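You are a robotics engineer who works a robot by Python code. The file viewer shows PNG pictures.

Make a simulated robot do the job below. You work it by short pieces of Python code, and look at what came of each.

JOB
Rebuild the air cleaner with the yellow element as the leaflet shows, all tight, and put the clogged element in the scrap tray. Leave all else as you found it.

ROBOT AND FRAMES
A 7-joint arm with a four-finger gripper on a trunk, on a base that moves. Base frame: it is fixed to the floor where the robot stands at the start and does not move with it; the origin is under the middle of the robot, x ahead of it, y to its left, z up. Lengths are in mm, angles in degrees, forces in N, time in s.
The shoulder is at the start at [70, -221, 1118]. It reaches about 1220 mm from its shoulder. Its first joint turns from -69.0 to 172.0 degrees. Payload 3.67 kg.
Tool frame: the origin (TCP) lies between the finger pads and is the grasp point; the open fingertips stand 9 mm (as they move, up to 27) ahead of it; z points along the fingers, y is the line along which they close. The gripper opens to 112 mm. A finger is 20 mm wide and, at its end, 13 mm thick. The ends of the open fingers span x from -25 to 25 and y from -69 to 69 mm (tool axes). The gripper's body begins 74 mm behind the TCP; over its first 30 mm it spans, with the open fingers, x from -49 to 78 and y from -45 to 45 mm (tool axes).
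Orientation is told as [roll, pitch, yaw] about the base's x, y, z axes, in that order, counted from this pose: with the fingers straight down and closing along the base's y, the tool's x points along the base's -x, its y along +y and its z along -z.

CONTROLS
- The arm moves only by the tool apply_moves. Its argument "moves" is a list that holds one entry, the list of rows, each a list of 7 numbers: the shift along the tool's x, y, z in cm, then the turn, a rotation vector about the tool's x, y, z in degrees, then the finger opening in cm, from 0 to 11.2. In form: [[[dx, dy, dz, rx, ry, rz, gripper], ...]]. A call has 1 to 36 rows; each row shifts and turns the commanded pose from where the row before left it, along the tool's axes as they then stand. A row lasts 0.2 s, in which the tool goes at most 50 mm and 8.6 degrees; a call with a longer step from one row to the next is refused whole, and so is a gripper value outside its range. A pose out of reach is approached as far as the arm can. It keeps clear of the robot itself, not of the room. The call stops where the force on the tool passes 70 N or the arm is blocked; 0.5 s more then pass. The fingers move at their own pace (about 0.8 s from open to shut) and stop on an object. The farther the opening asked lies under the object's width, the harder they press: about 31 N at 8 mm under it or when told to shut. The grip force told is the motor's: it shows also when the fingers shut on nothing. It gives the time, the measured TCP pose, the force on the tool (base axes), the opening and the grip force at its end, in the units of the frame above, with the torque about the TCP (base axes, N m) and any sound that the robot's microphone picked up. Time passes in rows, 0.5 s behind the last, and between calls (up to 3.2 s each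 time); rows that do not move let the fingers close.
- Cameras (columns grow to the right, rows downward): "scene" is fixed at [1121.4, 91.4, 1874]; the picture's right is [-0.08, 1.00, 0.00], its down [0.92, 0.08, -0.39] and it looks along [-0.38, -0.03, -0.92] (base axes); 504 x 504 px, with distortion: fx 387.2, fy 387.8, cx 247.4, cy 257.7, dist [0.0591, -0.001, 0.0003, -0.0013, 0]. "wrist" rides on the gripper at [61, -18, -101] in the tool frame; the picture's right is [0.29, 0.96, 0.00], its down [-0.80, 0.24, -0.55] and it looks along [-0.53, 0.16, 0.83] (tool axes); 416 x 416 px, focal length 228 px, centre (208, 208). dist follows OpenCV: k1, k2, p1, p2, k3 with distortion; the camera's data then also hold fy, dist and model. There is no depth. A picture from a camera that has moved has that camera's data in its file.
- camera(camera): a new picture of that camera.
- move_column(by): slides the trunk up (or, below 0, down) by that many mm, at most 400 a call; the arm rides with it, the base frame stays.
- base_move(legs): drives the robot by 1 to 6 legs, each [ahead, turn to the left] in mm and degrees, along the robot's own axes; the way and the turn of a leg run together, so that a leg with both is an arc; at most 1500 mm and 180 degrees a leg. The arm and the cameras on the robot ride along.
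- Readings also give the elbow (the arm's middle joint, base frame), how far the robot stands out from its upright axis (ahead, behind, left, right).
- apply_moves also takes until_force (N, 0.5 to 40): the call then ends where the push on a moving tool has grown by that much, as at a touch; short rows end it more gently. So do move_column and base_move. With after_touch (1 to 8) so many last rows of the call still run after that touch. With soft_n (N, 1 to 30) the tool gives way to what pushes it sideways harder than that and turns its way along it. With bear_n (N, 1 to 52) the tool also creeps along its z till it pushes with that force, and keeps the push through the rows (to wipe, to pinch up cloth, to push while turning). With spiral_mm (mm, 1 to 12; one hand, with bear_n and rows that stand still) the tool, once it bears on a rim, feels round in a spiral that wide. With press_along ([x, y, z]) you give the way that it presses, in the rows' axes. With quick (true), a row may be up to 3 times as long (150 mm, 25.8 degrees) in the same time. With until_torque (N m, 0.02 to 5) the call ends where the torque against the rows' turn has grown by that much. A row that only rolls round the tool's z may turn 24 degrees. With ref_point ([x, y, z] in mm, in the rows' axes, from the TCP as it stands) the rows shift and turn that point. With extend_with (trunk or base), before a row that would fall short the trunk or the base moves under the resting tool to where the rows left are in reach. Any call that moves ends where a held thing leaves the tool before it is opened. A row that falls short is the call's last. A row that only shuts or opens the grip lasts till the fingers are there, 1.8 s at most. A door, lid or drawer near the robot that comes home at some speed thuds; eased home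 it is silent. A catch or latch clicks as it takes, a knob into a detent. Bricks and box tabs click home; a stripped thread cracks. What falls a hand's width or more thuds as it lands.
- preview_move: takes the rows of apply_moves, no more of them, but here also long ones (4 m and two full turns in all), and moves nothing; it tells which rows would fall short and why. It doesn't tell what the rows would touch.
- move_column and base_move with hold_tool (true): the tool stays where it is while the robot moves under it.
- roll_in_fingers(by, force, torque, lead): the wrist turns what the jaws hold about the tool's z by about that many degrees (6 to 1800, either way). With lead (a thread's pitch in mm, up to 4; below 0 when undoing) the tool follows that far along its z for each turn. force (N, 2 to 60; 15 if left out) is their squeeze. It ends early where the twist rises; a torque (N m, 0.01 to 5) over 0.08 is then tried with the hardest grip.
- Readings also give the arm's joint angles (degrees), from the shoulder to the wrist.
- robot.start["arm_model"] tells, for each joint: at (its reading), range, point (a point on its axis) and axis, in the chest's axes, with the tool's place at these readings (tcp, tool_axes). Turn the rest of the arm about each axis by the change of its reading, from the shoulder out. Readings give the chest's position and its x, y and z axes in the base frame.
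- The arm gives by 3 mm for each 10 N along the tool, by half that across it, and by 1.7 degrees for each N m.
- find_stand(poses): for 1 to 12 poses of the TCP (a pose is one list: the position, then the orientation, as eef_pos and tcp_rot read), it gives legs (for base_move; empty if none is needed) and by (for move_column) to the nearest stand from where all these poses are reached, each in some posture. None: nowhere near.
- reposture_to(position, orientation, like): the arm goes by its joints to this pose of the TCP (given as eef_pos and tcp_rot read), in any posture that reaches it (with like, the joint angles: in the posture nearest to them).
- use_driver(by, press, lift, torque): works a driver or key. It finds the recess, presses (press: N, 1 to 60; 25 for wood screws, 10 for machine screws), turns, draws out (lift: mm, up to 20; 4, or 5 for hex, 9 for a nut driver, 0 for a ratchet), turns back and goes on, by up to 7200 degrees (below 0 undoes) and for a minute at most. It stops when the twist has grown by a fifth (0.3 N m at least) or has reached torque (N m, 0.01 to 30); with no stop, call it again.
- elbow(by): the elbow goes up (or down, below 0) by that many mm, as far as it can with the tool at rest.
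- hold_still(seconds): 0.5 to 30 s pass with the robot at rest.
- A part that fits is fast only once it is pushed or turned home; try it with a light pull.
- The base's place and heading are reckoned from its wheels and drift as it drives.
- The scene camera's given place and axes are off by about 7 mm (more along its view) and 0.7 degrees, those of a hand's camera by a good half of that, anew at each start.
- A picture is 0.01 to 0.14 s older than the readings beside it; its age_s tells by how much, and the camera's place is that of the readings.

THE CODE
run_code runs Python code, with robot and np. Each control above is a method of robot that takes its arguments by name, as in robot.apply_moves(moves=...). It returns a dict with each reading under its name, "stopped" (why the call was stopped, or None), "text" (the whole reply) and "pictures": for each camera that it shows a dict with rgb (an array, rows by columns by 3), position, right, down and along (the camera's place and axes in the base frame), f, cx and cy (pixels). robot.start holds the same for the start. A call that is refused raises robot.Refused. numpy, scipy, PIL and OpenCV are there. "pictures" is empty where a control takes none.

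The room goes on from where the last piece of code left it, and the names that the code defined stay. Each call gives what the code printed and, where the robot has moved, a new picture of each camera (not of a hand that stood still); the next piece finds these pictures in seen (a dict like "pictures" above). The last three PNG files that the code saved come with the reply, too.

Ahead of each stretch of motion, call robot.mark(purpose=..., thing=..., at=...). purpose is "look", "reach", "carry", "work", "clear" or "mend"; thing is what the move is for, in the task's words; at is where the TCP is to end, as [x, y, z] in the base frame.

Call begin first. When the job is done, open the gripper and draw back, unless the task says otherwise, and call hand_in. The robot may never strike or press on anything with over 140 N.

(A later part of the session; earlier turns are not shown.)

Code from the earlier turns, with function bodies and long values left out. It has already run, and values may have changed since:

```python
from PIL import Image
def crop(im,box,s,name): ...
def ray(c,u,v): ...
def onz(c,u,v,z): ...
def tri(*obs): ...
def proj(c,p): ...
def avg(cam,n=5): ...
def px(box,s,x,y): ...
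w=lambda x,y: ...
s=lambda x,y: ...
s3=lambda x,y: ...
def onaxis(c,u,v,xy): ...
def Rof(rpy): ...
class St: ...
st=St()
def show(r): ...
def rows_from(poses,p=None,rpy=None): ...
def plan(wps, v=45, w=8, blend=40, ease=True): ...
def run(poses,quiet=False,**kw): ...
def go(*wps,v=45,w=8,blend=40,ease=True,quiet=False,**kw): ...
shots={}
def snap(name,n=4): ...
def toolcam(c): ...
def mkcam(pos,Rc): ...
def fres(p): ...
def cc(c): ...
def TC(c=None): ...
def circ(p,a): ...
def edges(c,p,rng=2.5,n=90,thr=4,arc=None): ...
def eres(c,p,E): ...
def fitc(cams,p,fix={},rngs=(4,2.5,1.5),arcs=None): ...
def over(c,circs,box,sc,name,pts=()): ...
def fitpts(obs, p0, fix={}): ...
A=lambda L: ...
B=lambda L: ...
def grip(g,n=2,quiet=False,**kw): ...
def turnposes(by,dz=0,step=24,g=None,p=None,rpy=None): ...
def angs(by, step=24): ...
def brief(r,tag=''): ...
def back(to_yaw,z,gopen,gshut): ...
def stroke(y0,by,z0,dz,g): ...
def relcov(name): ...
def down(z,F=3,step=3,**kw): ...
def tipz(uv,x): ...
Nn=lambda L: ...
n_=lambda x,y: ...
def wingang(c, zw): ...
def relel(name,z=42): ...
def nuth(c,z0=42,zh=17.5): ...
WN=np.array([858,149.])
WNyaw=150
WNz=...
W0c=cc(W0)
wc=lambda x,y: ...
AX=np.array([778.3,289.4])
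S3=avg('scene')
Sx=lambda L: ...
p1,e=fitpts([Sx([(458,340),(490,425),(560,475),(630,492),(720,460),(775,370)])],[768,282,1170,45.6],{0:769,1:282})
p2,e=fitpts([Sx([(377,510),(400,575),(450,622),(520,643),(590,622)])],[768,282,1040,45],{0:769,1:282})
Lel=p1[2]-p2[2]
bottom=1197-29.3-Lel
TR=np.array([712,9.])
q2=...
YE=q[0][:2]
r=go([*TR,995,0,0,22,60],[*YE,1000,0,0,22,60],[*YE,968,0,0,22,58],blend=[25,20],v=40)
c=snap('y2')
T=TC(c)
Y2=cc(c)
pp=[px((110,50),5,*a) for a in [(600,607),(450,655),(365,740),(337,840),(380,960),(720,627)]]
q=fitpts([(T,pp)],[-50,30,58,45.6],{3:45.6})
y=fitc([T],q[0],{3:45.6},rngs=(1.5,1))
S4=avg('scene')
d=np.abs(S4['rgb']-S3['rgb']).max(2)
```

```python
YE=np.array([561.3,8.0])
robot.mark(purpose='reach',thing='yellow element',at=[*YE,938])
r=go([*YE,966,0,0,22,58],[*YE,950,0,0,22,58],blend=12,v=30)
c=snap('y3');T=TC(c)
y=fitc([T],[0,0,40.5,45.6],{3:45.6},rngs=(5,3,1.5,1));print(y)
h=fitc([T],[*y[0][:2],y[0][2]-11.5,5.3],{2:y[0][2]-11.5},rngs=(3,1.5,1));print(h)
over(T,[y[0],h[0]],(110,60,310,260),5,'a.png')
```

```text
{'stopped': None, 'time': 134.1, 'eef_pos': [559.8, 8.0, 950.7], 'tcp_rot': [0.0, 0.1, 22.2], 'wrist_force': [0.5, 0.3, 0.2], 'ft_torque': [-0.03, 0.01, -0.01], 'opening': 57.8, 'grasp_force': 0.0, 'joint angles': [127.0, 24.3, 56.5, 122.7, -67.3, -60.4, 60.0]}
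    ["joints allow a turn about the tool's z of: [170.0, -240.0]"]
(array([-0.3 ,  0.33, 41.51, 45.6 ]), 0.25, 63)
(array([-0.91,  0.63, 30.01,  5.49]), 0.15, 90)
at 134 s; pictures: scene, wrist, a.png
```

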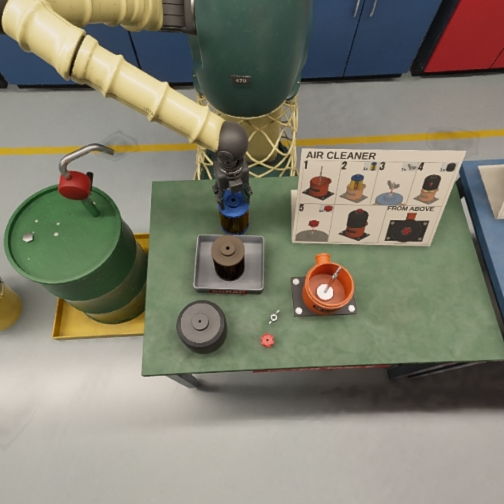

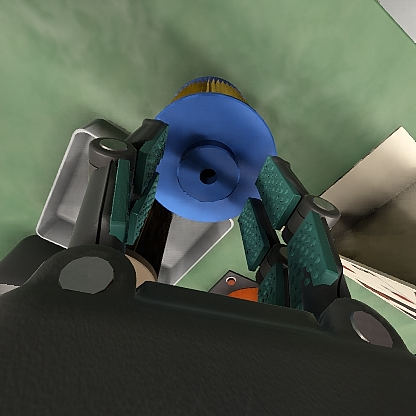

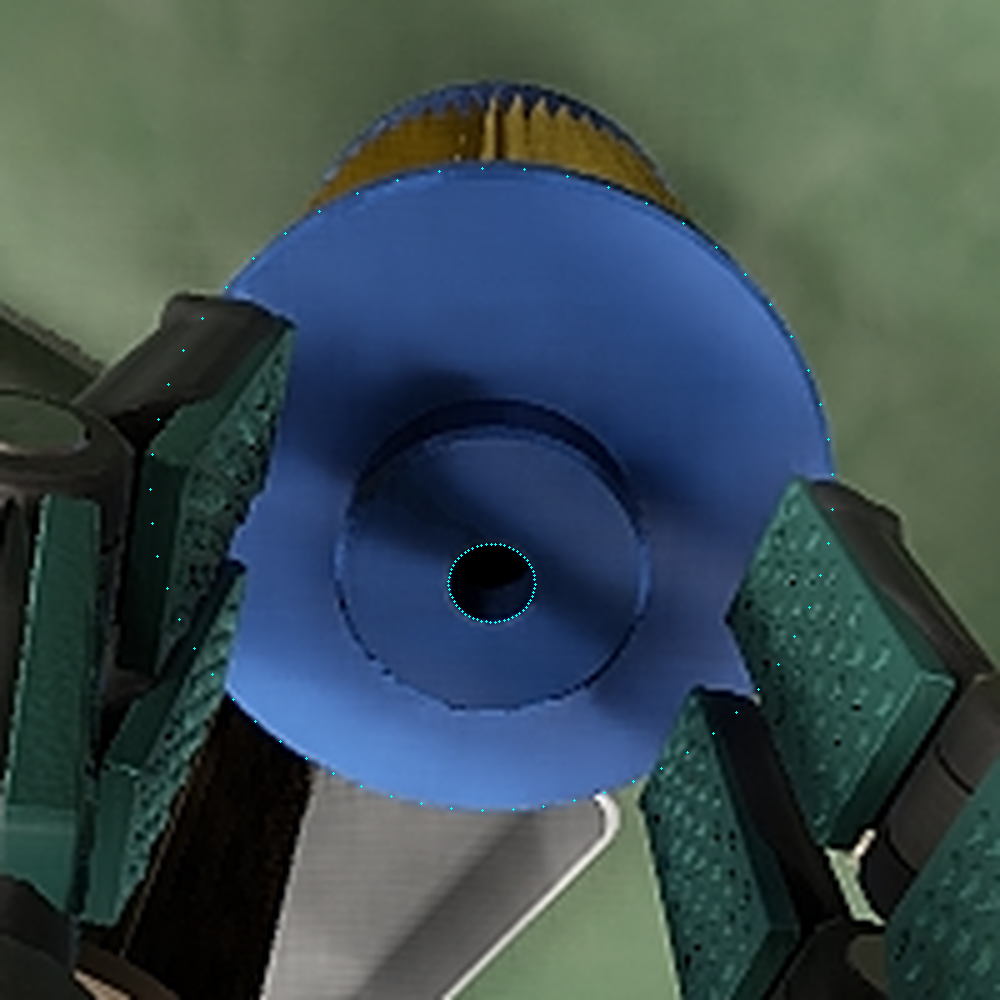

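```python
YE=YE+[.4,.5]
r=run([np.r_[YE,945,0,0,22,54],np.r_[YE,939.5,0,0,22,50],np.r_[YE,937.6,0,0,22,50],np.r_[YE,937.6,0,0,22,26]])
c=snap('y4');T=TC(c);y=fitc([T],[0,0,29,45.6],{3:45.6},rngs=(4,2,1));print(y)
if 36<r['opening']<39.5 and np.hypot(*y[0][:2])<1.2:
    robot.mark(purpose='carry',thing='yellow element',at=[*AX,962])
    r=go([*YE,1160,0,0,26,26],[*(AX+(YE-AX)*.3),1194,0,0,40,26],[*AX,1192,0,0,45,26],blend=[70,30],v=40)
    c=snap('y5');T=TC(c);y=fitc([T],[0,0,29,45.6],{3:45.6},rngs=(4,2,1));print(y)
    S5=avg('scene');crop(S5['rgb'],(270,190,430,330),7,'b.png')
crop(c['rgb'],(90,20,330,260),4,'a.png')
```

```text
{'stopped': None, 'time': 135.3, 'eef_pos': [561.1, 7.6, 936.5], 'tcp_rot': [0.0, 0.0, 21.9], 'wrist_force': [-1.2, 0.3, 1.5], 'ft_torque': [-0.04, 0.01, -0.02], 'opening': 37.7, 'grasp_force': 31.1, 'joint angles': [126.5, 23.8, 55.5, 122.9, -68.3, -59.2, 60.8]}
    ["joints allow a turn about the tool's z of: [170.0, -240.0]"]
(array([ 0.  , -0.11, 29.2 , 45.6 ]), 0.31, 69)
{'stopped': None, 'time': 139.0, 'eef_pos': [777.3, 290.0, 1193.0], 'tcp_rot': [0.0, 0.0, 45.2], 'wrist_force': [0.0, 0.8, -2.0], 'ft_torque': [-0.01, 0.01, 0.03], 'opening': 37.7, 'grasp_force': 31.2, 'joint angles': [121.9, -8.8, 72.6, 55.1, -51.9, -91.6, 14.3]}
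    ["joints allow a turn about the tool's z of: [170.0, -190.0]"]
(array([-2.000e-02, -9.000e-02,  2.932e+01,  4.560e+01]), 0.27, 61)
at 139 s; pictures: scene, wrist, b.png, a.png
```

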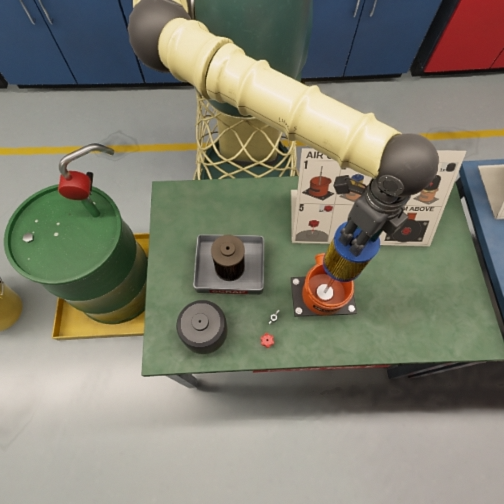

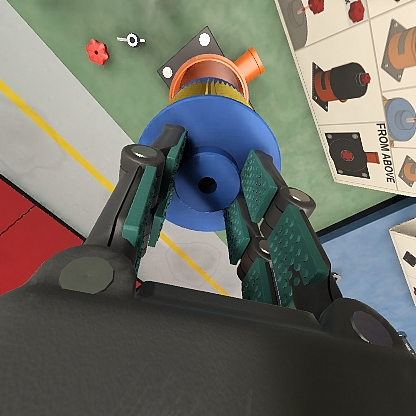

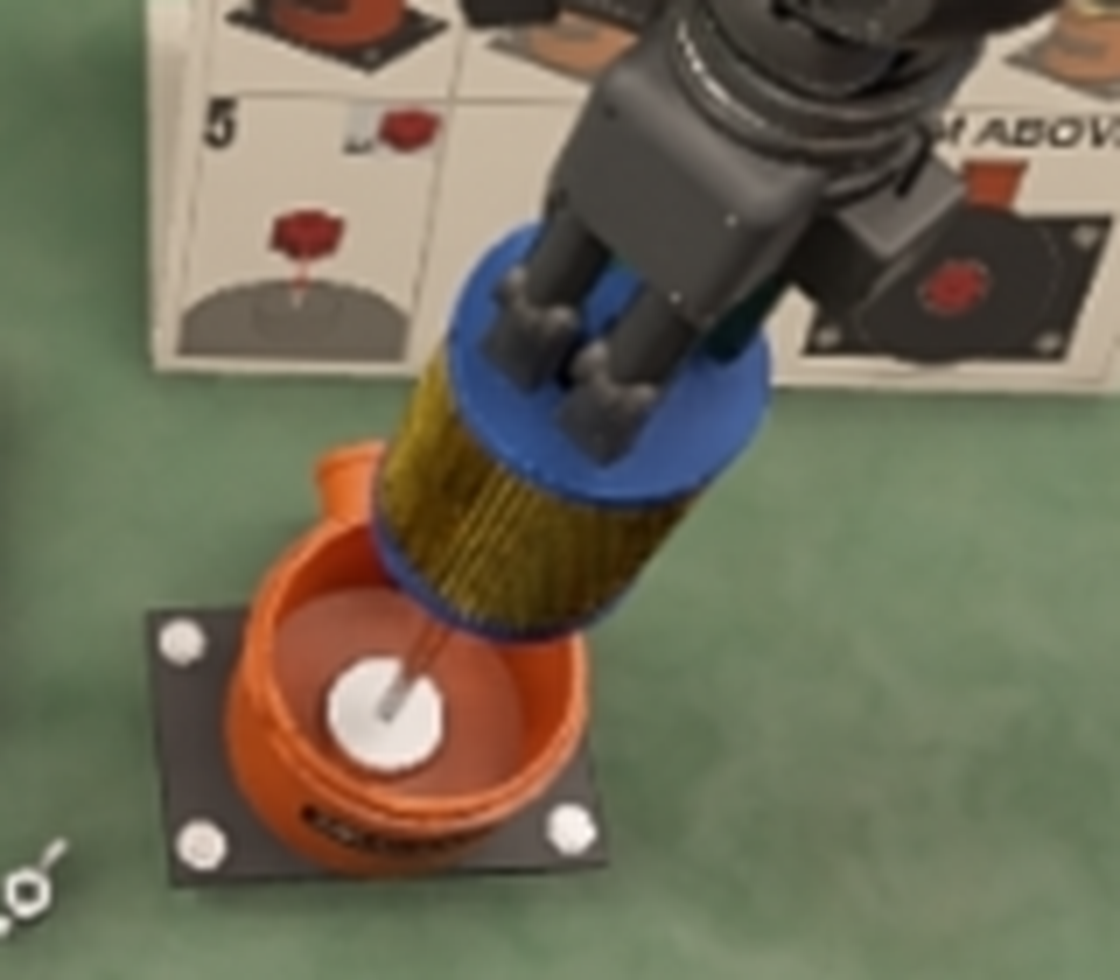

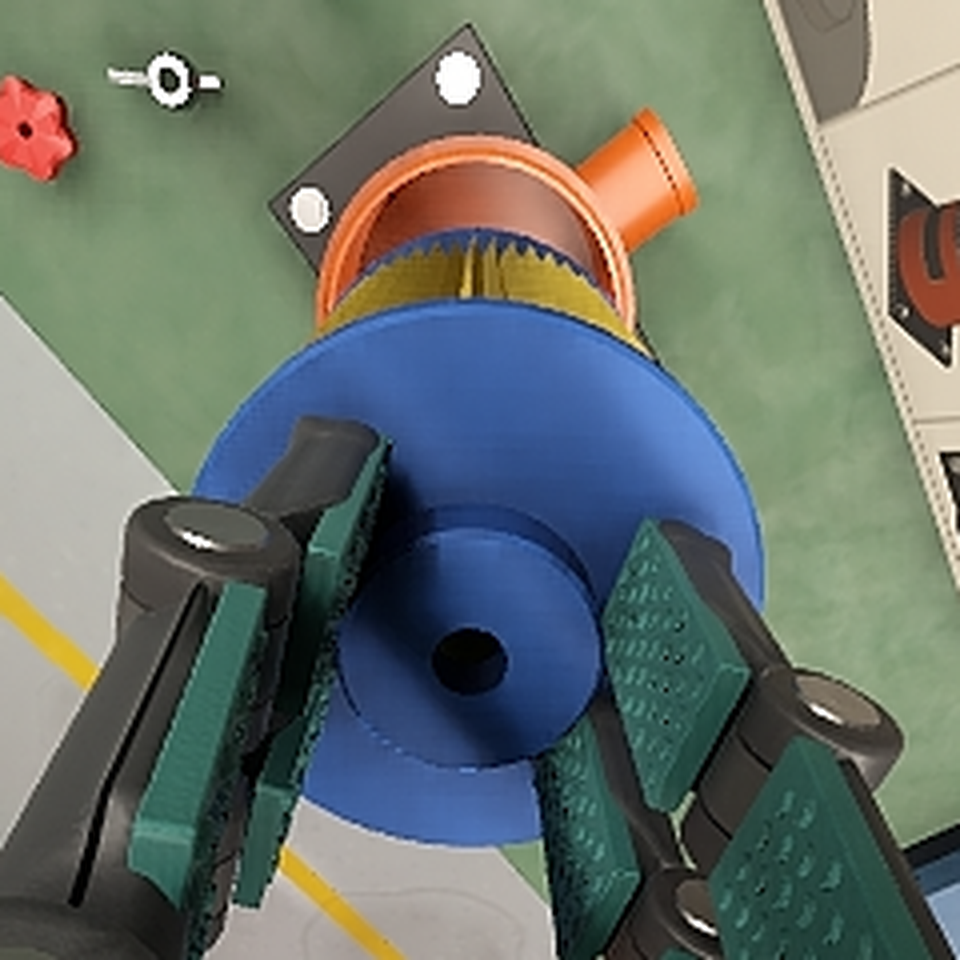

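```python
r=go([*AX,1050,0,0,45,26],v=26)
r=down(956,6,step=5)
c=snap('y6');T=TC(c);y=fitc([T],[0,0,29,45.6],{3:45.6},rngs=(4,2,1));print(y,cc(c)['tcp'])
crop(c['rgb'],(90,50,330,290),4,'a.png');crop(shots['e2']['rgb'],(90,50,330,290),4,'b.png')
```

```text
{'stopped': None, 'time': 141.1, 'eef_pos': [778.3, 290.2, 1050.9], 'tcp_rot': [0.0, 0.1, 45.2], 'wrist_force': [0.1, -0.2, -3.6], 'ft_torque': [0.0, 0.04, 0.01], 'opening': 37.7, 'grasp_force': 30.8, 'joint angles': [115.9, -7.2, 67.7, 64.1, -55.3, -80.7, 18.1]}
    ["joints allow a turn about the tool's z of: [170.0, -190.0]"]
{'stopped': "stopped in row 19: the force on the tool changed by as much as was asked; the commanded pose now lies on the row's line, as far along as the tool got", 'time': 145.5, 'eef_pos': [778.2, 290.6, 962.6], 'tcp_rot': [0.0, 0.1, 45.2], 'wrist_force': [-1.0, -0.4, -1.1], 'ft_torque': [0.03, 0.03, 0.0], 'opening': 37.7, 'grasp_force': 30.5, 'joint angles': [111.6, -7.5, 64.5, 66.7, -58.0, -74.7, 19.9]}
    ["joints allow a turn about the tool's z of: [160.0, -190.0]", "stopped in row 19: the force on the tool changed by as much as was asked; the commanded pose now lies on the row's line, as far along as the tool got"]
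(array([ 2.000e-02, -1.500e-01,  2.947e+01,  4.560e+01]), 0.23, 56) [777.82243108 288.73017198 964.34276063]
at 146 s; pictures: scene, wrist, a.png, b.png
```

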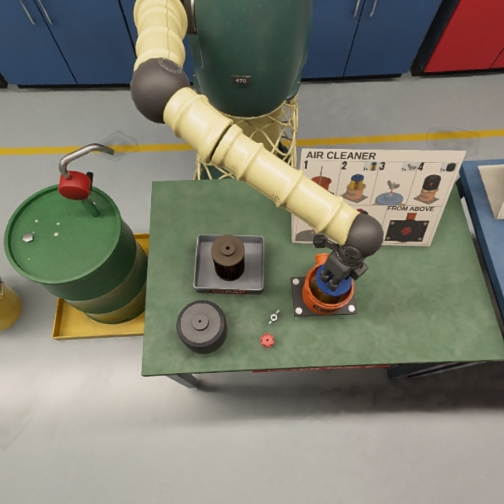

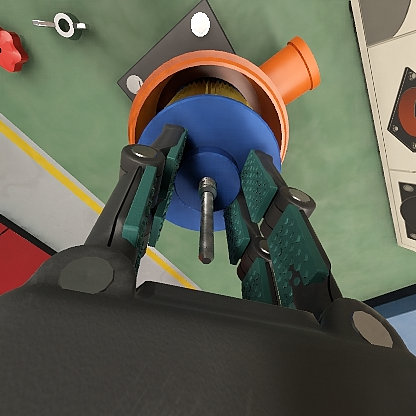

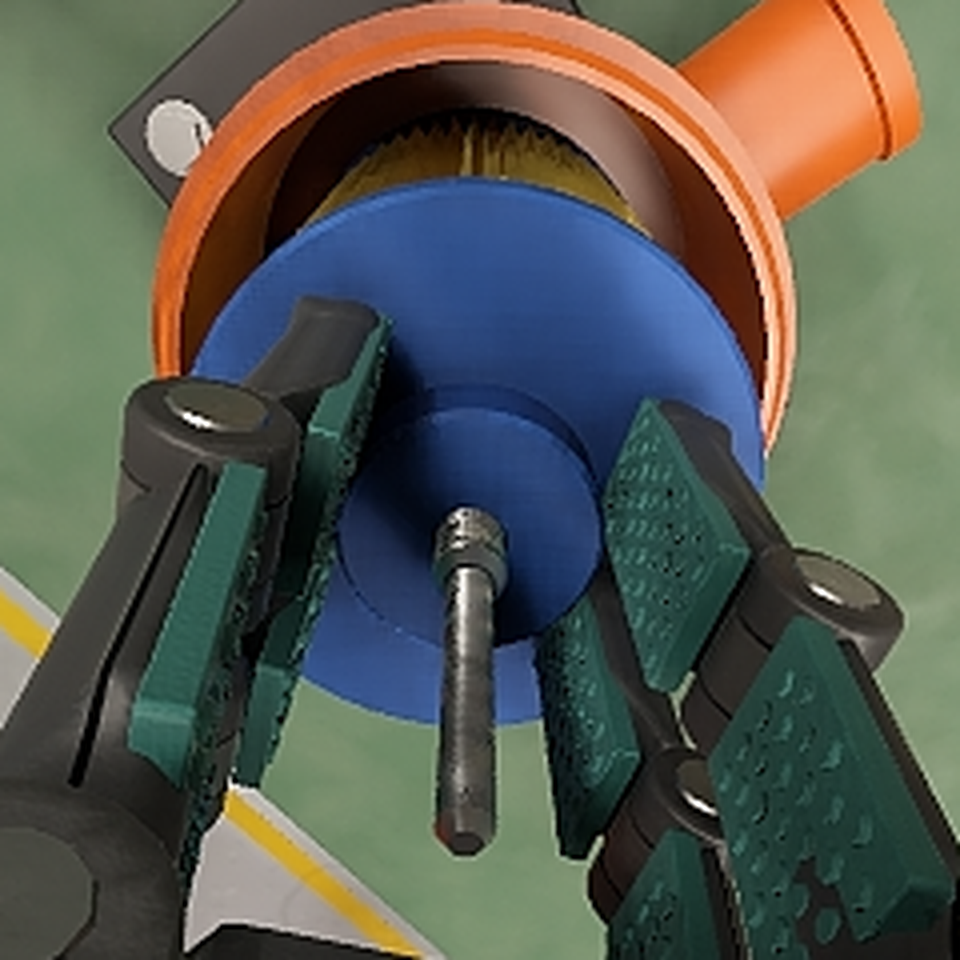

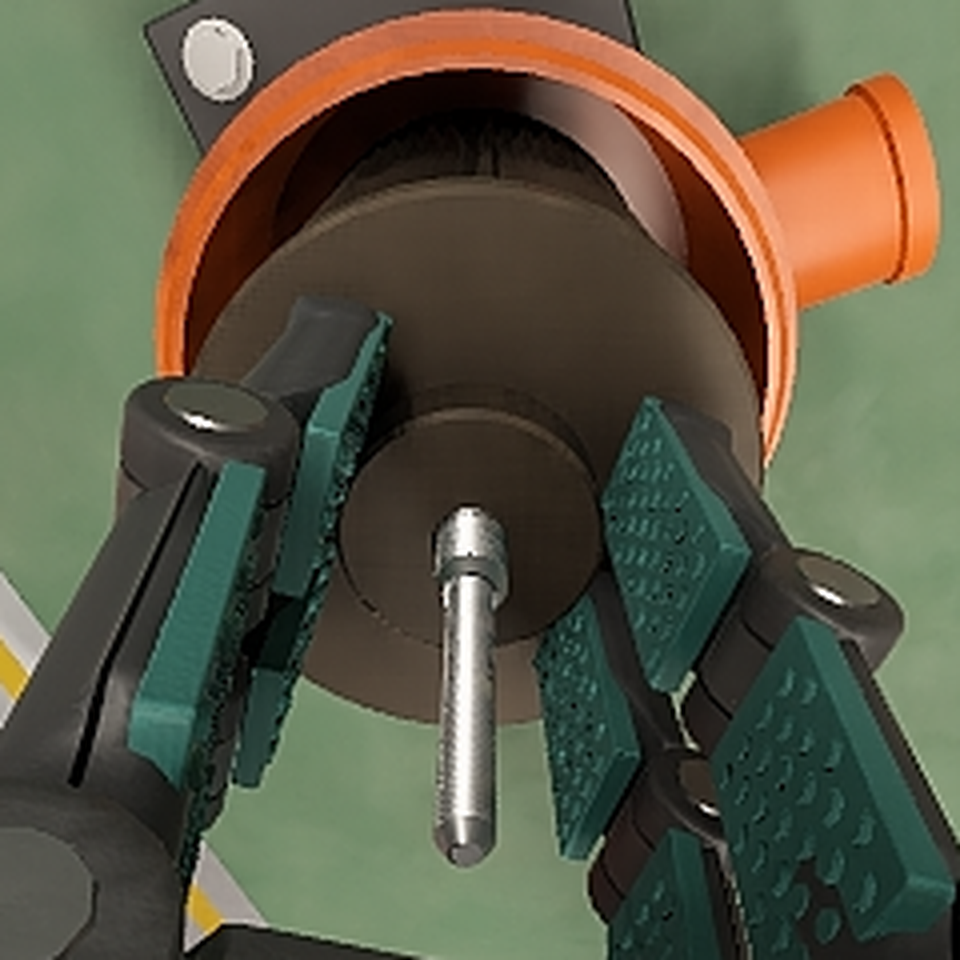

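```python
robot.mark(purpose='work',thing='yellow element',at=[*AX,961])
r=run([np.r_[AX,960,0,0,45,26],np.r_[AX,957.5,0,0,45,26]])
c=snap('y7');T=TC(c);y=fitc([T],[0,0,29,45.6],{3:45.6},rngs=(4,2,1));print(y,cc(c)['tcp'])
def strip(names,box,sc,fn):
    W=int((box[2]-box[0])*sc);H=int((box[3]-box[1])*sc);im=Image.new('RGB',(W*len(names),H))
    for i,n in enumerate(names):
        g=(np.clip(shots[n]['rgb']/255,0,1)**.7*255).astype(np.uint8)
        im.paste(Image.fromarray(g).crop(box).resize((W,H),Image.LANCZOS),(W*i,0))
    im.save(fn)
strip(['y6','y7','e2'],(180,45,236,275),5,'a.png')
```

```text
{'stopped': None, 'time': 146.1, 'eef_pos': [777.8, 290.4, 962.5], 'tcp_rot': [0.0, 0.0, 45.0], 'wrist_force': [1.3, 0.5, 8.9], 'ft_torque': [-0.01, 0.12, -0.04], 'opening': 37.7, 'grasp_force': 30.9, 'joint angles': [111.6, -7.5, 64.4, 66.7, -58.0, -74.6, 19.8]}
    ["joints allow a turn about the tool's z of: [160.0, -190.0]"]
(array([ 0.05, -0.17, 29.48, 45.6 ]), 0.2, 56) [778.2044715  289.2217545  962.83304756]
at 146 s; pictures: scene, wrist, a.png
```

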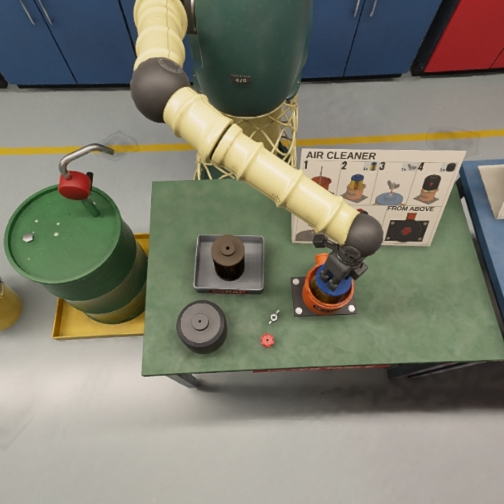

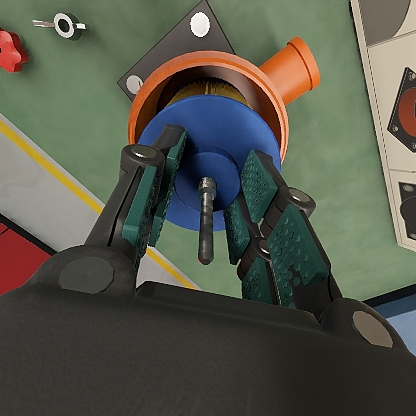

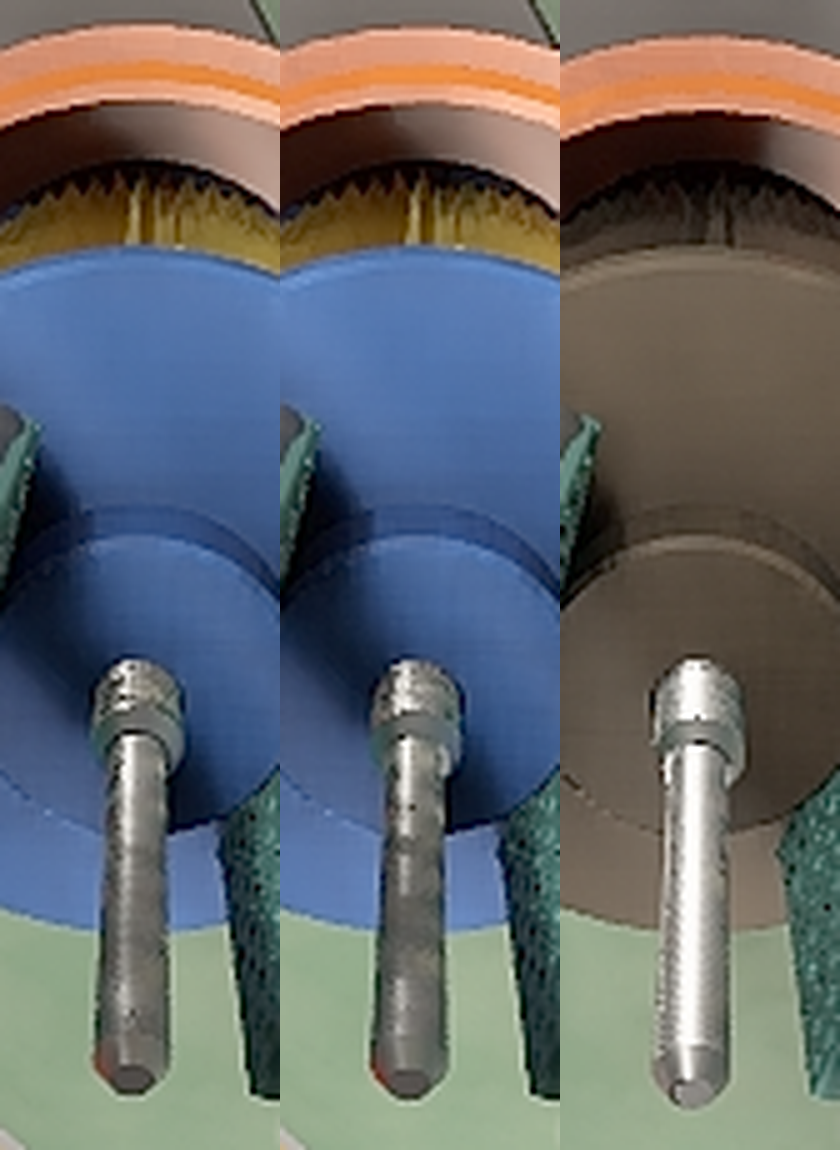

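```python
robot.mark(purpose='clear',thing='yellow element',at=[*AX,1060])
r=run([np.r_[AX,962,0,0,45,26],np.r_[AX,962,0,0,45,54]],quiet=True);c=snap('y8')
robot.mark(purpose='reach',thing='wing nut',at=[*WN,807])
r=go([*AX,1072,0,0,62,54],[*WN,1040,0,0,105,36],[*WN,865,0,0,WNyaw,34],[*WN,836,0,0,WNyaw,34],blend=[25,60,10],v=40)
c=snap('n8');T=TC(c);h=fitc([T],[0,0,43,9.4],{2:836-WNz+14.3},rngs=(3,1.5,1));print(h,wingang(c,836-WNz+5.5))
print(fitc([TC(shots['n7'])],[0,0,14.3,9.4],{2:14.3},rngs=(3,1.5,1)))
over(T,[h[0]],(140,100,280,240),6,'a.png');strip(['y8','e1'],(150,45,266,275),4,'b.png')
```

```text
{'stopped': None, 'time': 150.7, 'eef_pos': [856.2, 150.2, 836.0], 'tcp_rot': [0.2, -0.2, 150.1], 'wrist_force': [0.1, 0.5, 0.6], 'ft_torque': [-0.03, -0.01, 0.0], 'opening': 34.8, 'grasp_force': 0.1, 'joint angles': [97.6, 4.8, 69.1, 67.5, -74.7, -74.8, -90.8]}
    ["joints allow a turn about the tool's z of: [290.0, -80.0]"]
(array([ 1.73, -0.67, 43.1 ,  8.81]), 0.18, 81) (np.float64(-0.5), 164)
(array([ 0.78, -0.54, 14.3 ,  8.81]), 0.18, 83)
at 151 s; pictures: scene, wrist, a.png, b.png
```

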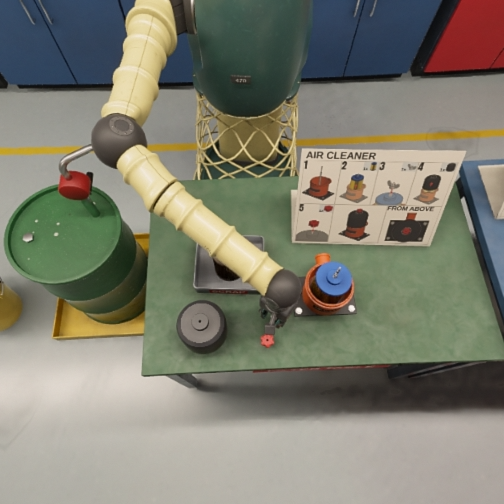

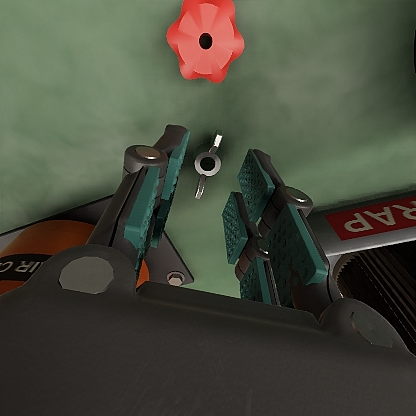

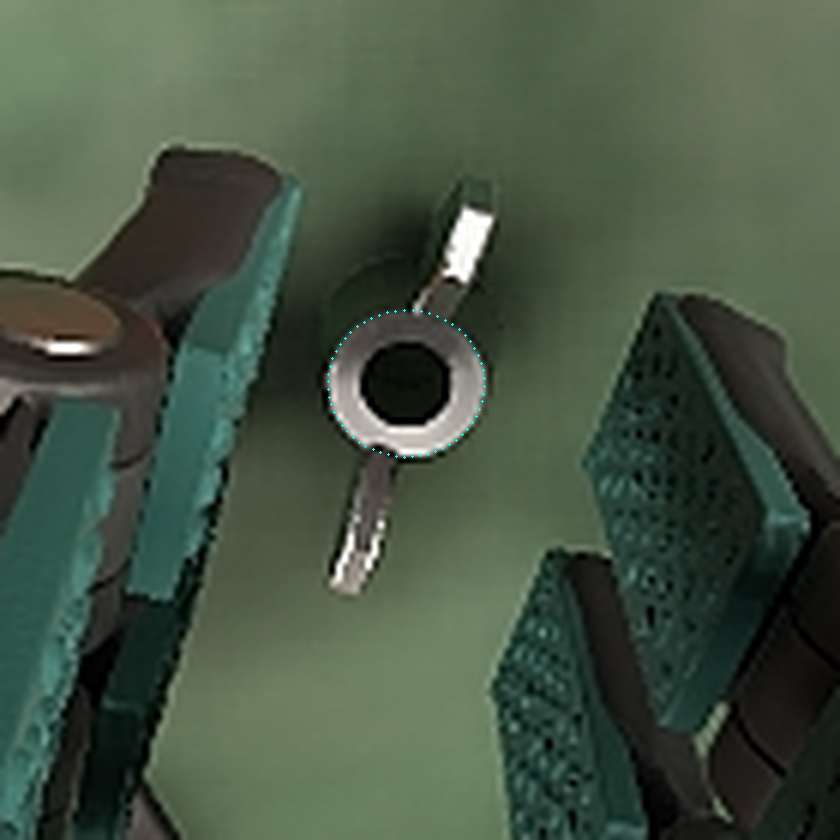

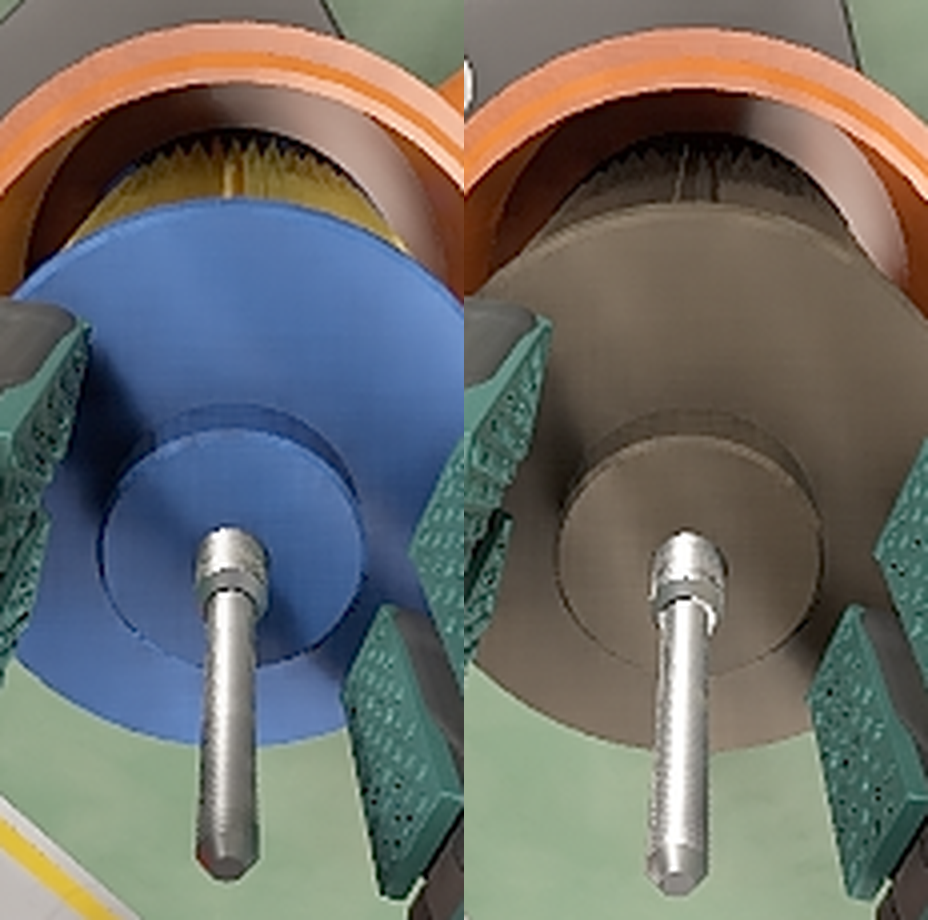

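```python
w2=WN+[.6,-.2]
r=run([np.r_[w2,z,0,0,WNyaw,g] for z,g in ((826,32),(814,32),(808,32),(806.8,32),(806.8,6))])
c=snap('n9');T=TC(c);h=fitc([T],[0,0,15.5,5.1],{2:15.5},rngs=(2,1));print(h)
if 16<r['opening']<19:
    robot.mark(purpose='carry',thing='wing nut',at=[*AX,980])
    r=go([*w2,860,0,0,WNyaw,6],[*w2,1050,0,0,175,6],[*AX,1075,0,0,205,6],[*AX,1048,0,0,210,6],blend=[10,70,18],v=40)
    c=snap('n10');T=TC(c);h=fitc([T],[0,0,15.5,5.1],{2:15.5},rngs=(2,1));print(h)
    y=fitc([T],[0,0,115,45.6],{3:45.6},rngs=(4,2,1));print(y,cc(c)['tcp'])
    over(T,[h[0],y[0]],(130,60,290,240),6,'a.png',pts=[[0,0,42.5]])
```

```text
{'stopped': None, 'time': 152.3, 'eef_pos': [856.6, 149.0, 807.3], 'tcp_rot': [0.2, -0.2, 150.1], 'wrist_force': [0.3, 0.2, -0.3], 'ft_torque': [0.02, 0.04, -0.01], 'opening': 16.6, 'grasp_force': 30.6, 'joint angles': [95.7, 4.6, 68.8, 66.8, -76.1, -73.7, -90.9]}
    ["joints allow a turn about the tool's z of: [290.0, -80.0]"]
(array([ 0.55, -0.32, 15.5 ,  5.21]), 0.15, 84)
{'stopped': None, 'time': 155.4, 'eef_pos': [777.5, 290.0, 1049.7], 'tcp_rot': [0.0, -0.1, -150.0], 'wrist_force': [0.7, -0.2, -0.3], 'ft_torque': [0.01, 0.03, 0.0], 'opening': 16.6, 'grasp_force': 30.6, 'joint angles': [106.8, -4.9, 82.4, 64.1, -71.1, -89.4, -142.2]}
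    ["joints allow a turn about the tool's z of: [320.0, -30.0]"]
(array([ 0.6 , -0.19, 15.5 ,  5.27]), 0.16, 89)
(array([ -0.6 ,   0.26, 114.99,  45.6 ]), 0.21, 69) [ 779.12611853  290.32361211 1047.71936819]
at 155 s; pictures: scene, wrist, a.png
```

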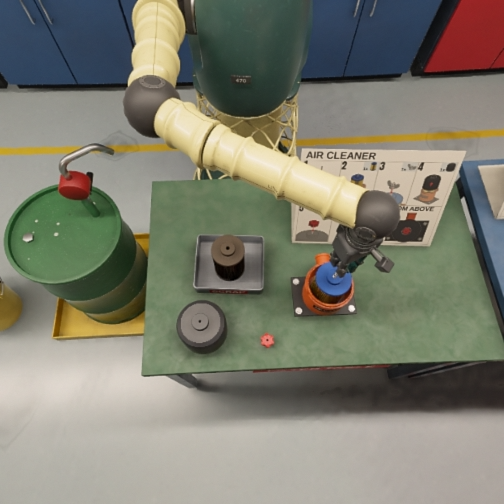

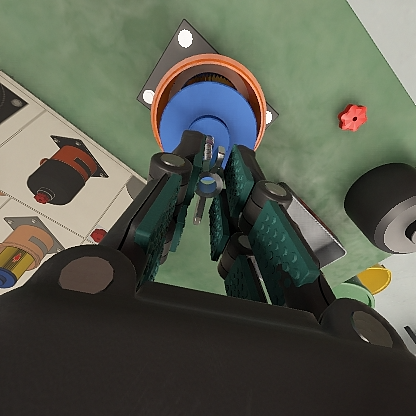

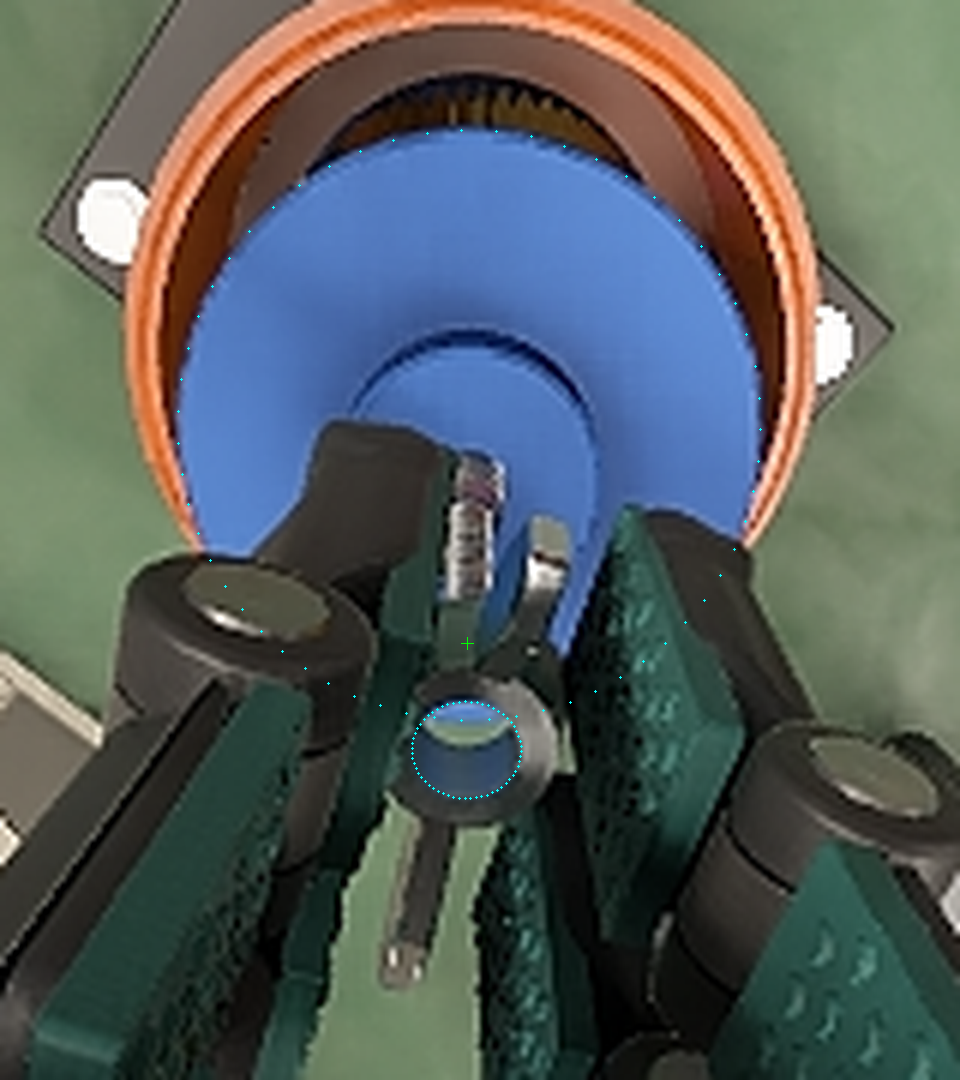

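```python
AX=np.array([778.0,289.1])
r=go([*AX,1036,0,0,210,6],v=8,ease=False,quiet=True) if False else None
ps=[np.r_[AX,z,0,0,210,6] for z in np.arange(1043,972,-5)]
r=run(ps,until_force=4)
if r['stopped']: st.p[2]=r['eef_pos'][2]
c=snap('n11');T=TC(c);y=fitc([T],[0,0,st.p[2]-933,45.6],{3:45.6},rngs=(4,2,1));print(y,cc(c)['tcp'])
print(nuth(c,st.p[2]-933,15.5))
crop(c['rgb'],(120,90,320,290),4,'a.png')
```

```text
{'stopped': "stopped in row 15: the force on the tool changed by as much as was asked; the commanded pose now lies on the row's line, as far along as the tool got", 'time': 159.0, 'eef_pos': [777.7, 290.1, 979.7], 'tcp_rot': [0.0, -0.1, -150.1], 'wrist_force': [-0.4, 0.7, 1.2], 'ft_torque': [0.06, 0.0, -0.05], 'opening': 16.6, 'grasp_force': 31.0, 'joint angles': [103.6, -4.5, 79.2, 66.5, -72.7, -84.8, -141.0]}
    ["joints allow a turn about the tool's z of: [320.0, -30.0]", "stopped in row 15: the force on the tool changed by as much as was asked; the commanded pose now lies on the row's line, as far along as the tool got"]
(array([ 0.49, -0.36, 45.76, 45.6 ]), 0.19, 62) [777.05686747 289.29452346 980.01044757]
(array([ 0.49, -0.36, 45.76]), np.float64(14.4), (0.38, 67), np.float64(31.36))
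at 159 s; pictures: scene, wrist, a.png
```

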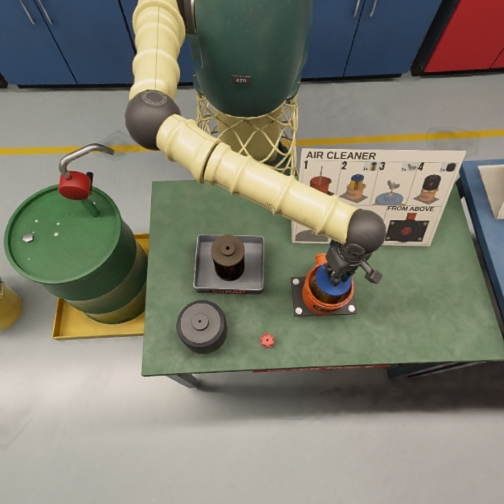

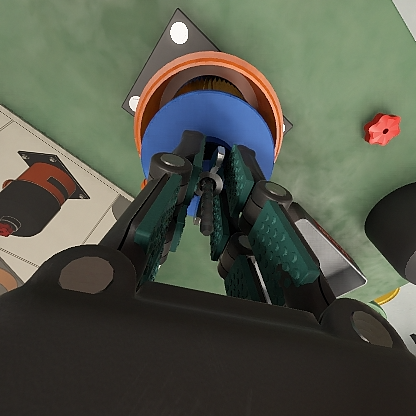

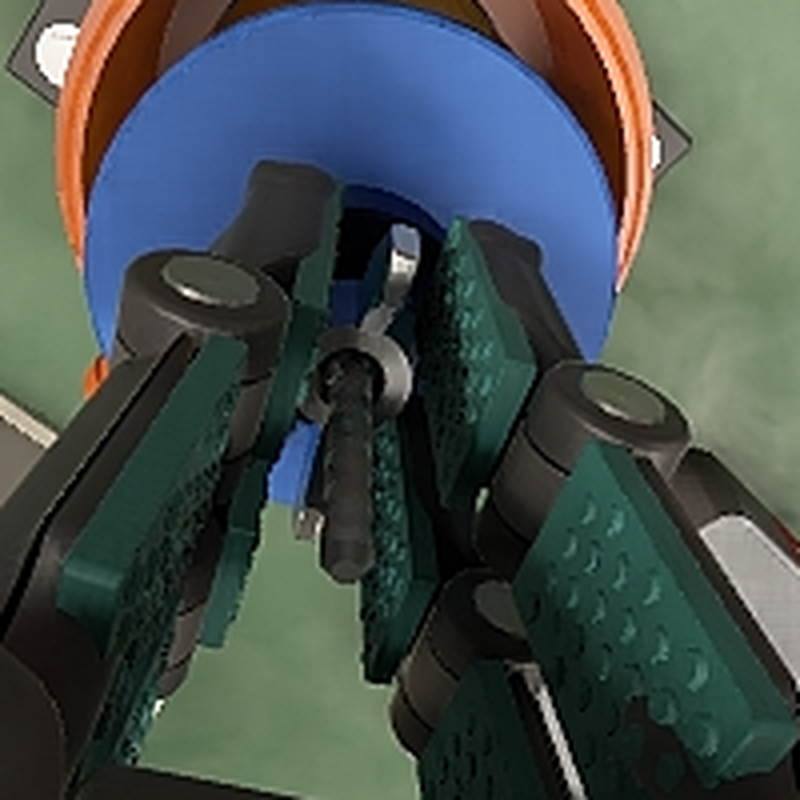

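```python
robot.mark(purpose='work',thing='wing nut',at=[*AX,974])
z0n=st.p[2]
def nuth2(c,z0):
    T=TC(c);e=fitc([T],[0,0,z0,45.6],{3:45.6},rngs=(4,2,1))[0];return e[:3]
ps=stroke(210,-293,z0n-1.3,-1.3,6)
r=run(ps,until_torque=0.15,quiet=True);tn=293;brief(r,tn)
c=snap('nb');print(nuth(c,44.5,15))
if not r['stopped']:
    zn=z0n-tn/360*1.6
    r=run(back(97,zn,58,6),quiet=True);brief(r,'grip');print(nuth(snap('na'),44.5,15))
    r=run(stroke(97,-180,zn,-1.2,6),until_torque=0.15,quiet=True);tn+=180;brief(r,tn);print(nuth(snap('nc'),44,15))
strip(['n11','nb','na','nc'],(183,136,233,246),6,'a.png')
```

```text
293 None [776.8, 289.3, 978.8] [0.1, 0.0, -83.2] F [-1.4, 2.6, 1.9] None T [0.11, 0.03, 0.05] o 16.6 31.2 []
(array([ 0.55,  0.05, 44.6 ]), np.float64(14.99), (0.45, 46), np.float64(29.61))
grip None [776.9, 289.2, 978.6] [0.3, 0.0, 97.2] F [-2.0, -0.7, 1.2] None T [0.03, 0.02, 0.0] o 16.6 28.7 []
(array([-0.07, -0.28, 45.74]), np.float64(14.81), (0.31, 58), np.float64(30.93))
473 None [776.8, 289.4, 978.3] [0.0, 0.0, -83.1] F [-0.8, 2.5, -0.1] None T [0.05, -0.03, 0.02] o 16.6 28.0 []
(array([5.300e-01, 1.000e-02, 4.428e+01]), np.float64(15.14), (0.41, 44), np.float64(29.14))
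at 168 s; pictures: scene, wrist, a.png
```

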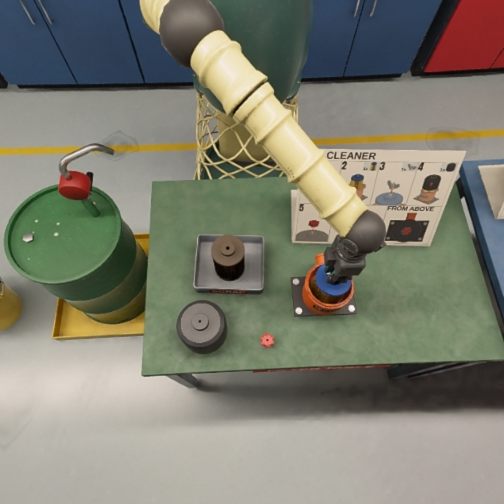

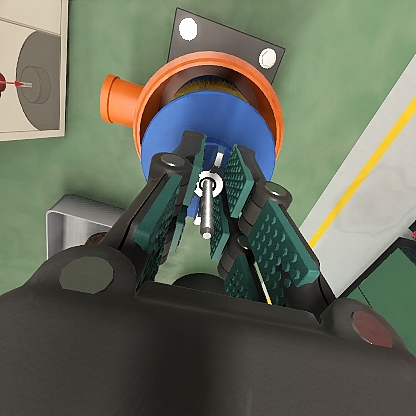

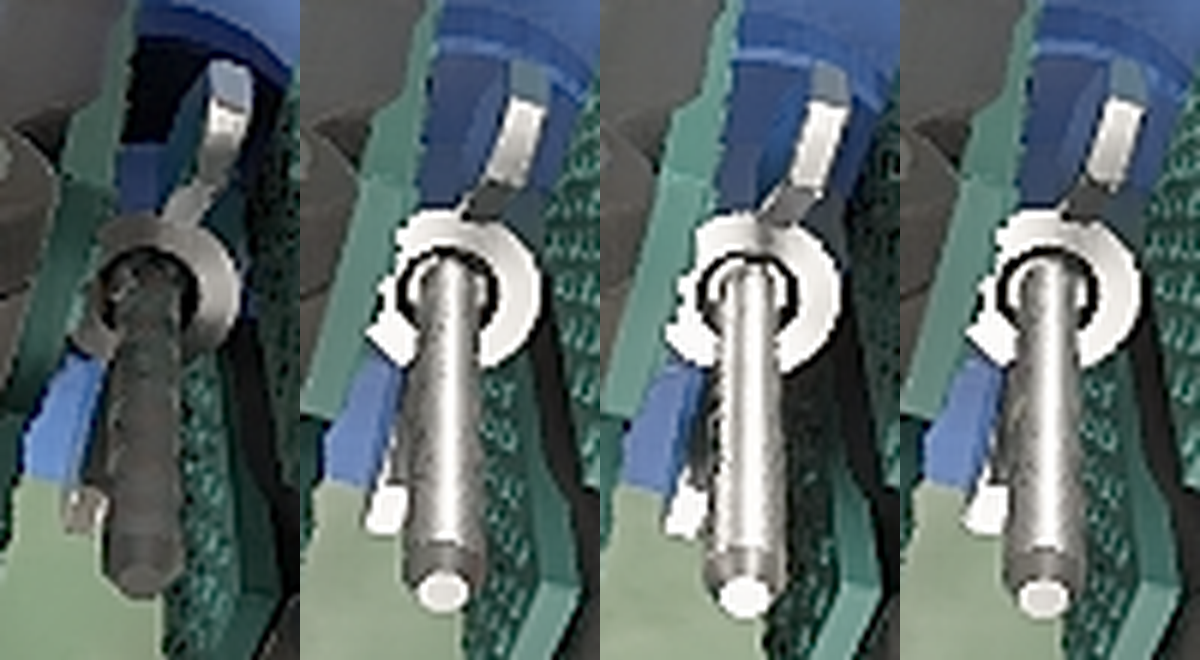

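```python
def sync_yaw(r,ref):
    y=r['tcp_rot'][2];y+=360*round((ref-y)/360);st.rpy=np.array([0,0,y]);return y
for i in range(5):
    zn=z0n-tn/360*1.6-.3
    r=run(back(97,zn,58,6),quiet=True);brief(r,'grip')
    if r['stopped'] or not 15<r['opening']<19: break
    r=run(stroke(97,-180,zn,-1.2,6),until_torque=0.15,quiet=True)
    if r['stopped']:
        y=sync_yaw(r,7);st.p[2]=zn-1.2*(97-y)/180;tn+=97-y
    else: tn+=180
    brief(r,tn);c=snap('nc');print(nuth(c,zn-934,15),wingang(c,6.5))
    if r['stopped']: break
strip(['n11','nb','nc','n3'],(183,136,233,246),6,'a.png')
```

```text
grip None [776.9, 289.1, 978.7] [0.2, -0.1, 97.1] F [-0.9, 1.3, 2.3] None T [0.08, 0.03, -0.04] o 16.6 30.2 []
653 None [777.5, 289.2, 977.9] [-0.3, 0.2, -82.9] F [0.7, 3.2, 4.8] None T [0.13, 0.0, 0.04] o 16.3 30.9 []
(array([ 0.43,  0.16, 43.5 ]), np.float64(14.29), (0.46, 44), np.float64(29.21)) (np.float64(-0.5), 179)
grip None [777.5, 288.9, 977.6] [0.2, 0.0, 97.3] F [-1.9, 2.1, 0.4] None T [0.05, 0.04, 0.02] o 17.0 30.8 []
833 None [777.2, 288.8, 977.7] [0.0, 0.1, -83.5] F [0.6, 2.4, 0.8] None T [-0.02, -0.01, 0.03] o 16.1 30.2 []
(array([ 0.48,  0.14, 42.94]), np.float64(14.31), (0.4, 49), np.float64(28.63)) (np.float64(-1.0), 178)
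grip None [777.3, 288.4, 977.8] [0.1, -0.1, 97.1] F [0.1, 0.7, 0.1] None T [0.05, -0.01, 0.02] o 16.7 30.4 []
1013 None [777.1, 288.9, 977.4] [0.1, -0.1, -83.2] F [0.0, 0.0, 1.2] None T [0.07, 0.06, 0.03] o 16.5 31.2 []
(array([ 0.48,  0.15, 42.6 ]), np.float64(14.2), (0.45, 47), np.float64(28.4)) (np.float64(-1.0), 181)
grip None [777.3, 288.4, 977.5] [0.1, -0.2, 97.2] F [-0.8, 0.7, -1.0] None T [0.04, 0.04, 0.07] o 16.5 27.2 []
{'stopped': 'stopped in row 6: the torque grew by the amount asked; the commanded pose is now the measured one', 'time': 190.8, 'eef_pos': [777.7, 290.5, 977.5], 'tcp_rot': [0.3, 0.2, 9.0], 'wrist_force': [-2.5, 1.4, 0.6], 'ft_torque': [-0.07, 0.04, -0.12], 'opening': 16.5, 'grasp_force': 27.3, 'joint angles': [116.1, -9.3, 58.9, 66.6, -50.1, -71.9, 52.9]}
    ["joints allow a turn about the tool's z of: [130.0, -230.0]", 'stopped in row 6: the torque grew by the amount asked; the commanded pose is now the measured one']
1101.0 stopped in row 6: the torque grew by the amount asked; the commanded pose is now the measured one [777.7, 290.5, 977.5] [0.3, 0.2, 9.0] F [-2.5, 1.4, 0.6] None T [-0.07, 0.04, -0.12] o 16.5 27.3 []
(array([-0.13,  0.12, 43.66]), np.float64(17.44), (0.41, 46), np.float64(26.22)) (np.float64(-9.5), 110)
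at 191 s; pictures: scene, wrist, a.png
```

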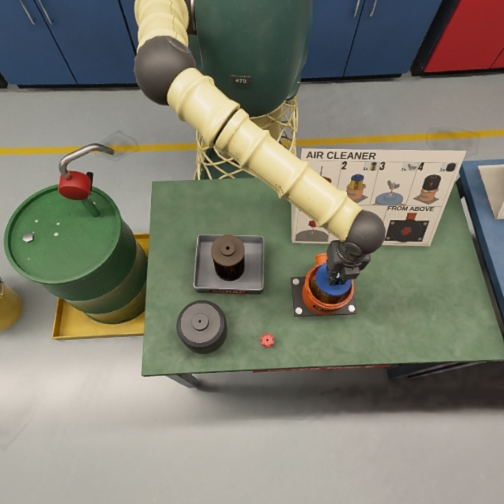

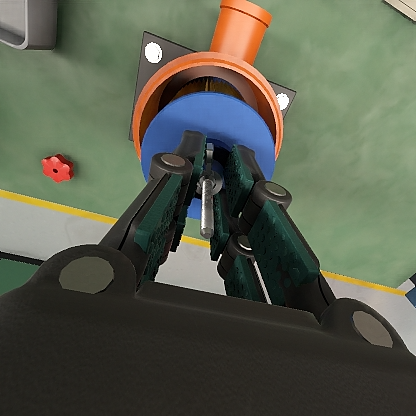

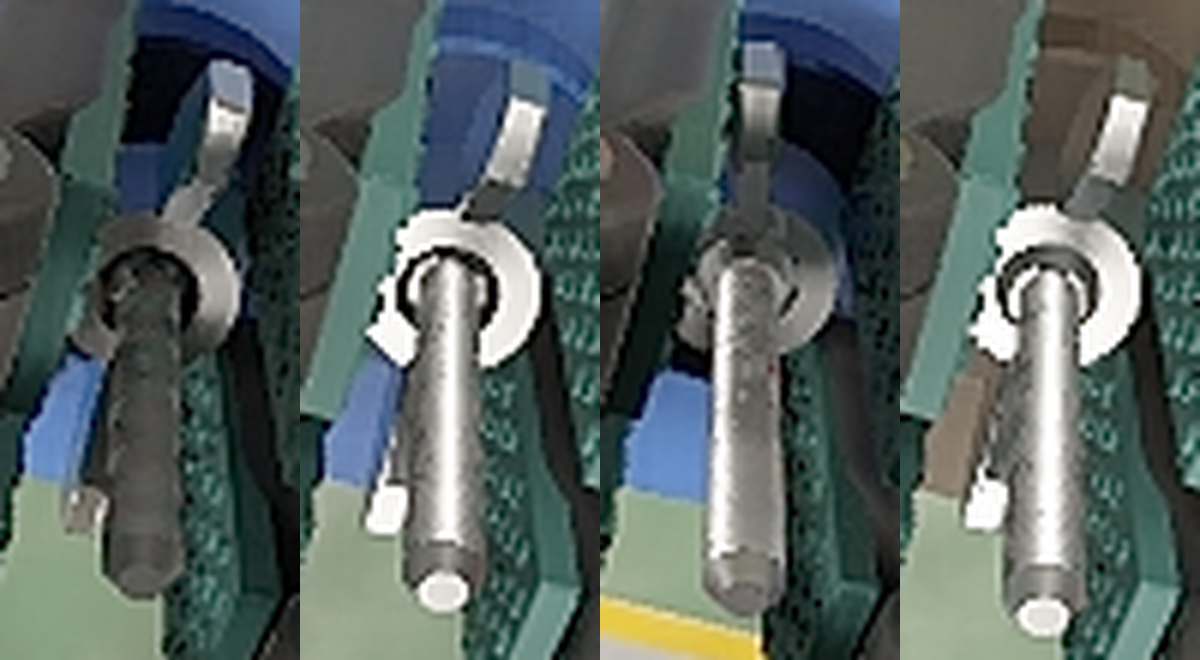

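```python
st.p=np.array([*AX,977.2])
for a in (8,8,6,6,5,5,5):
    r=run([np.r_[st.p,st.rpy+[0,0,-a],6]],quiet=True);brief(r);c=snap('nc',2);print('   ',wingang(c,8.5))
    if r['stopped'] or r['ft_torque'][2]>0.42: break
strip(['nc','n3'],(173,136,243,246),7,'a.png')
```

```text
None [777.7, 290.4, 977.6] [0.4, 0.1, 1.7] F [2.2, 0.4, 1.3] None T [-0.01, -0.02, 0.26] o 16.5 28.0 []
    (np.float64(-14.0), 136)
 None [777.7, 290.3, 977.6] [0.3, 0.0, -5.4] F [0.7, 0.2, 2.3] None T [0.01, 0.02, 0.46] o 16.7 28.3 []
    (np.float64(-15.0), 161)
at 192 s; pictures: scene, wrist, a.png
```

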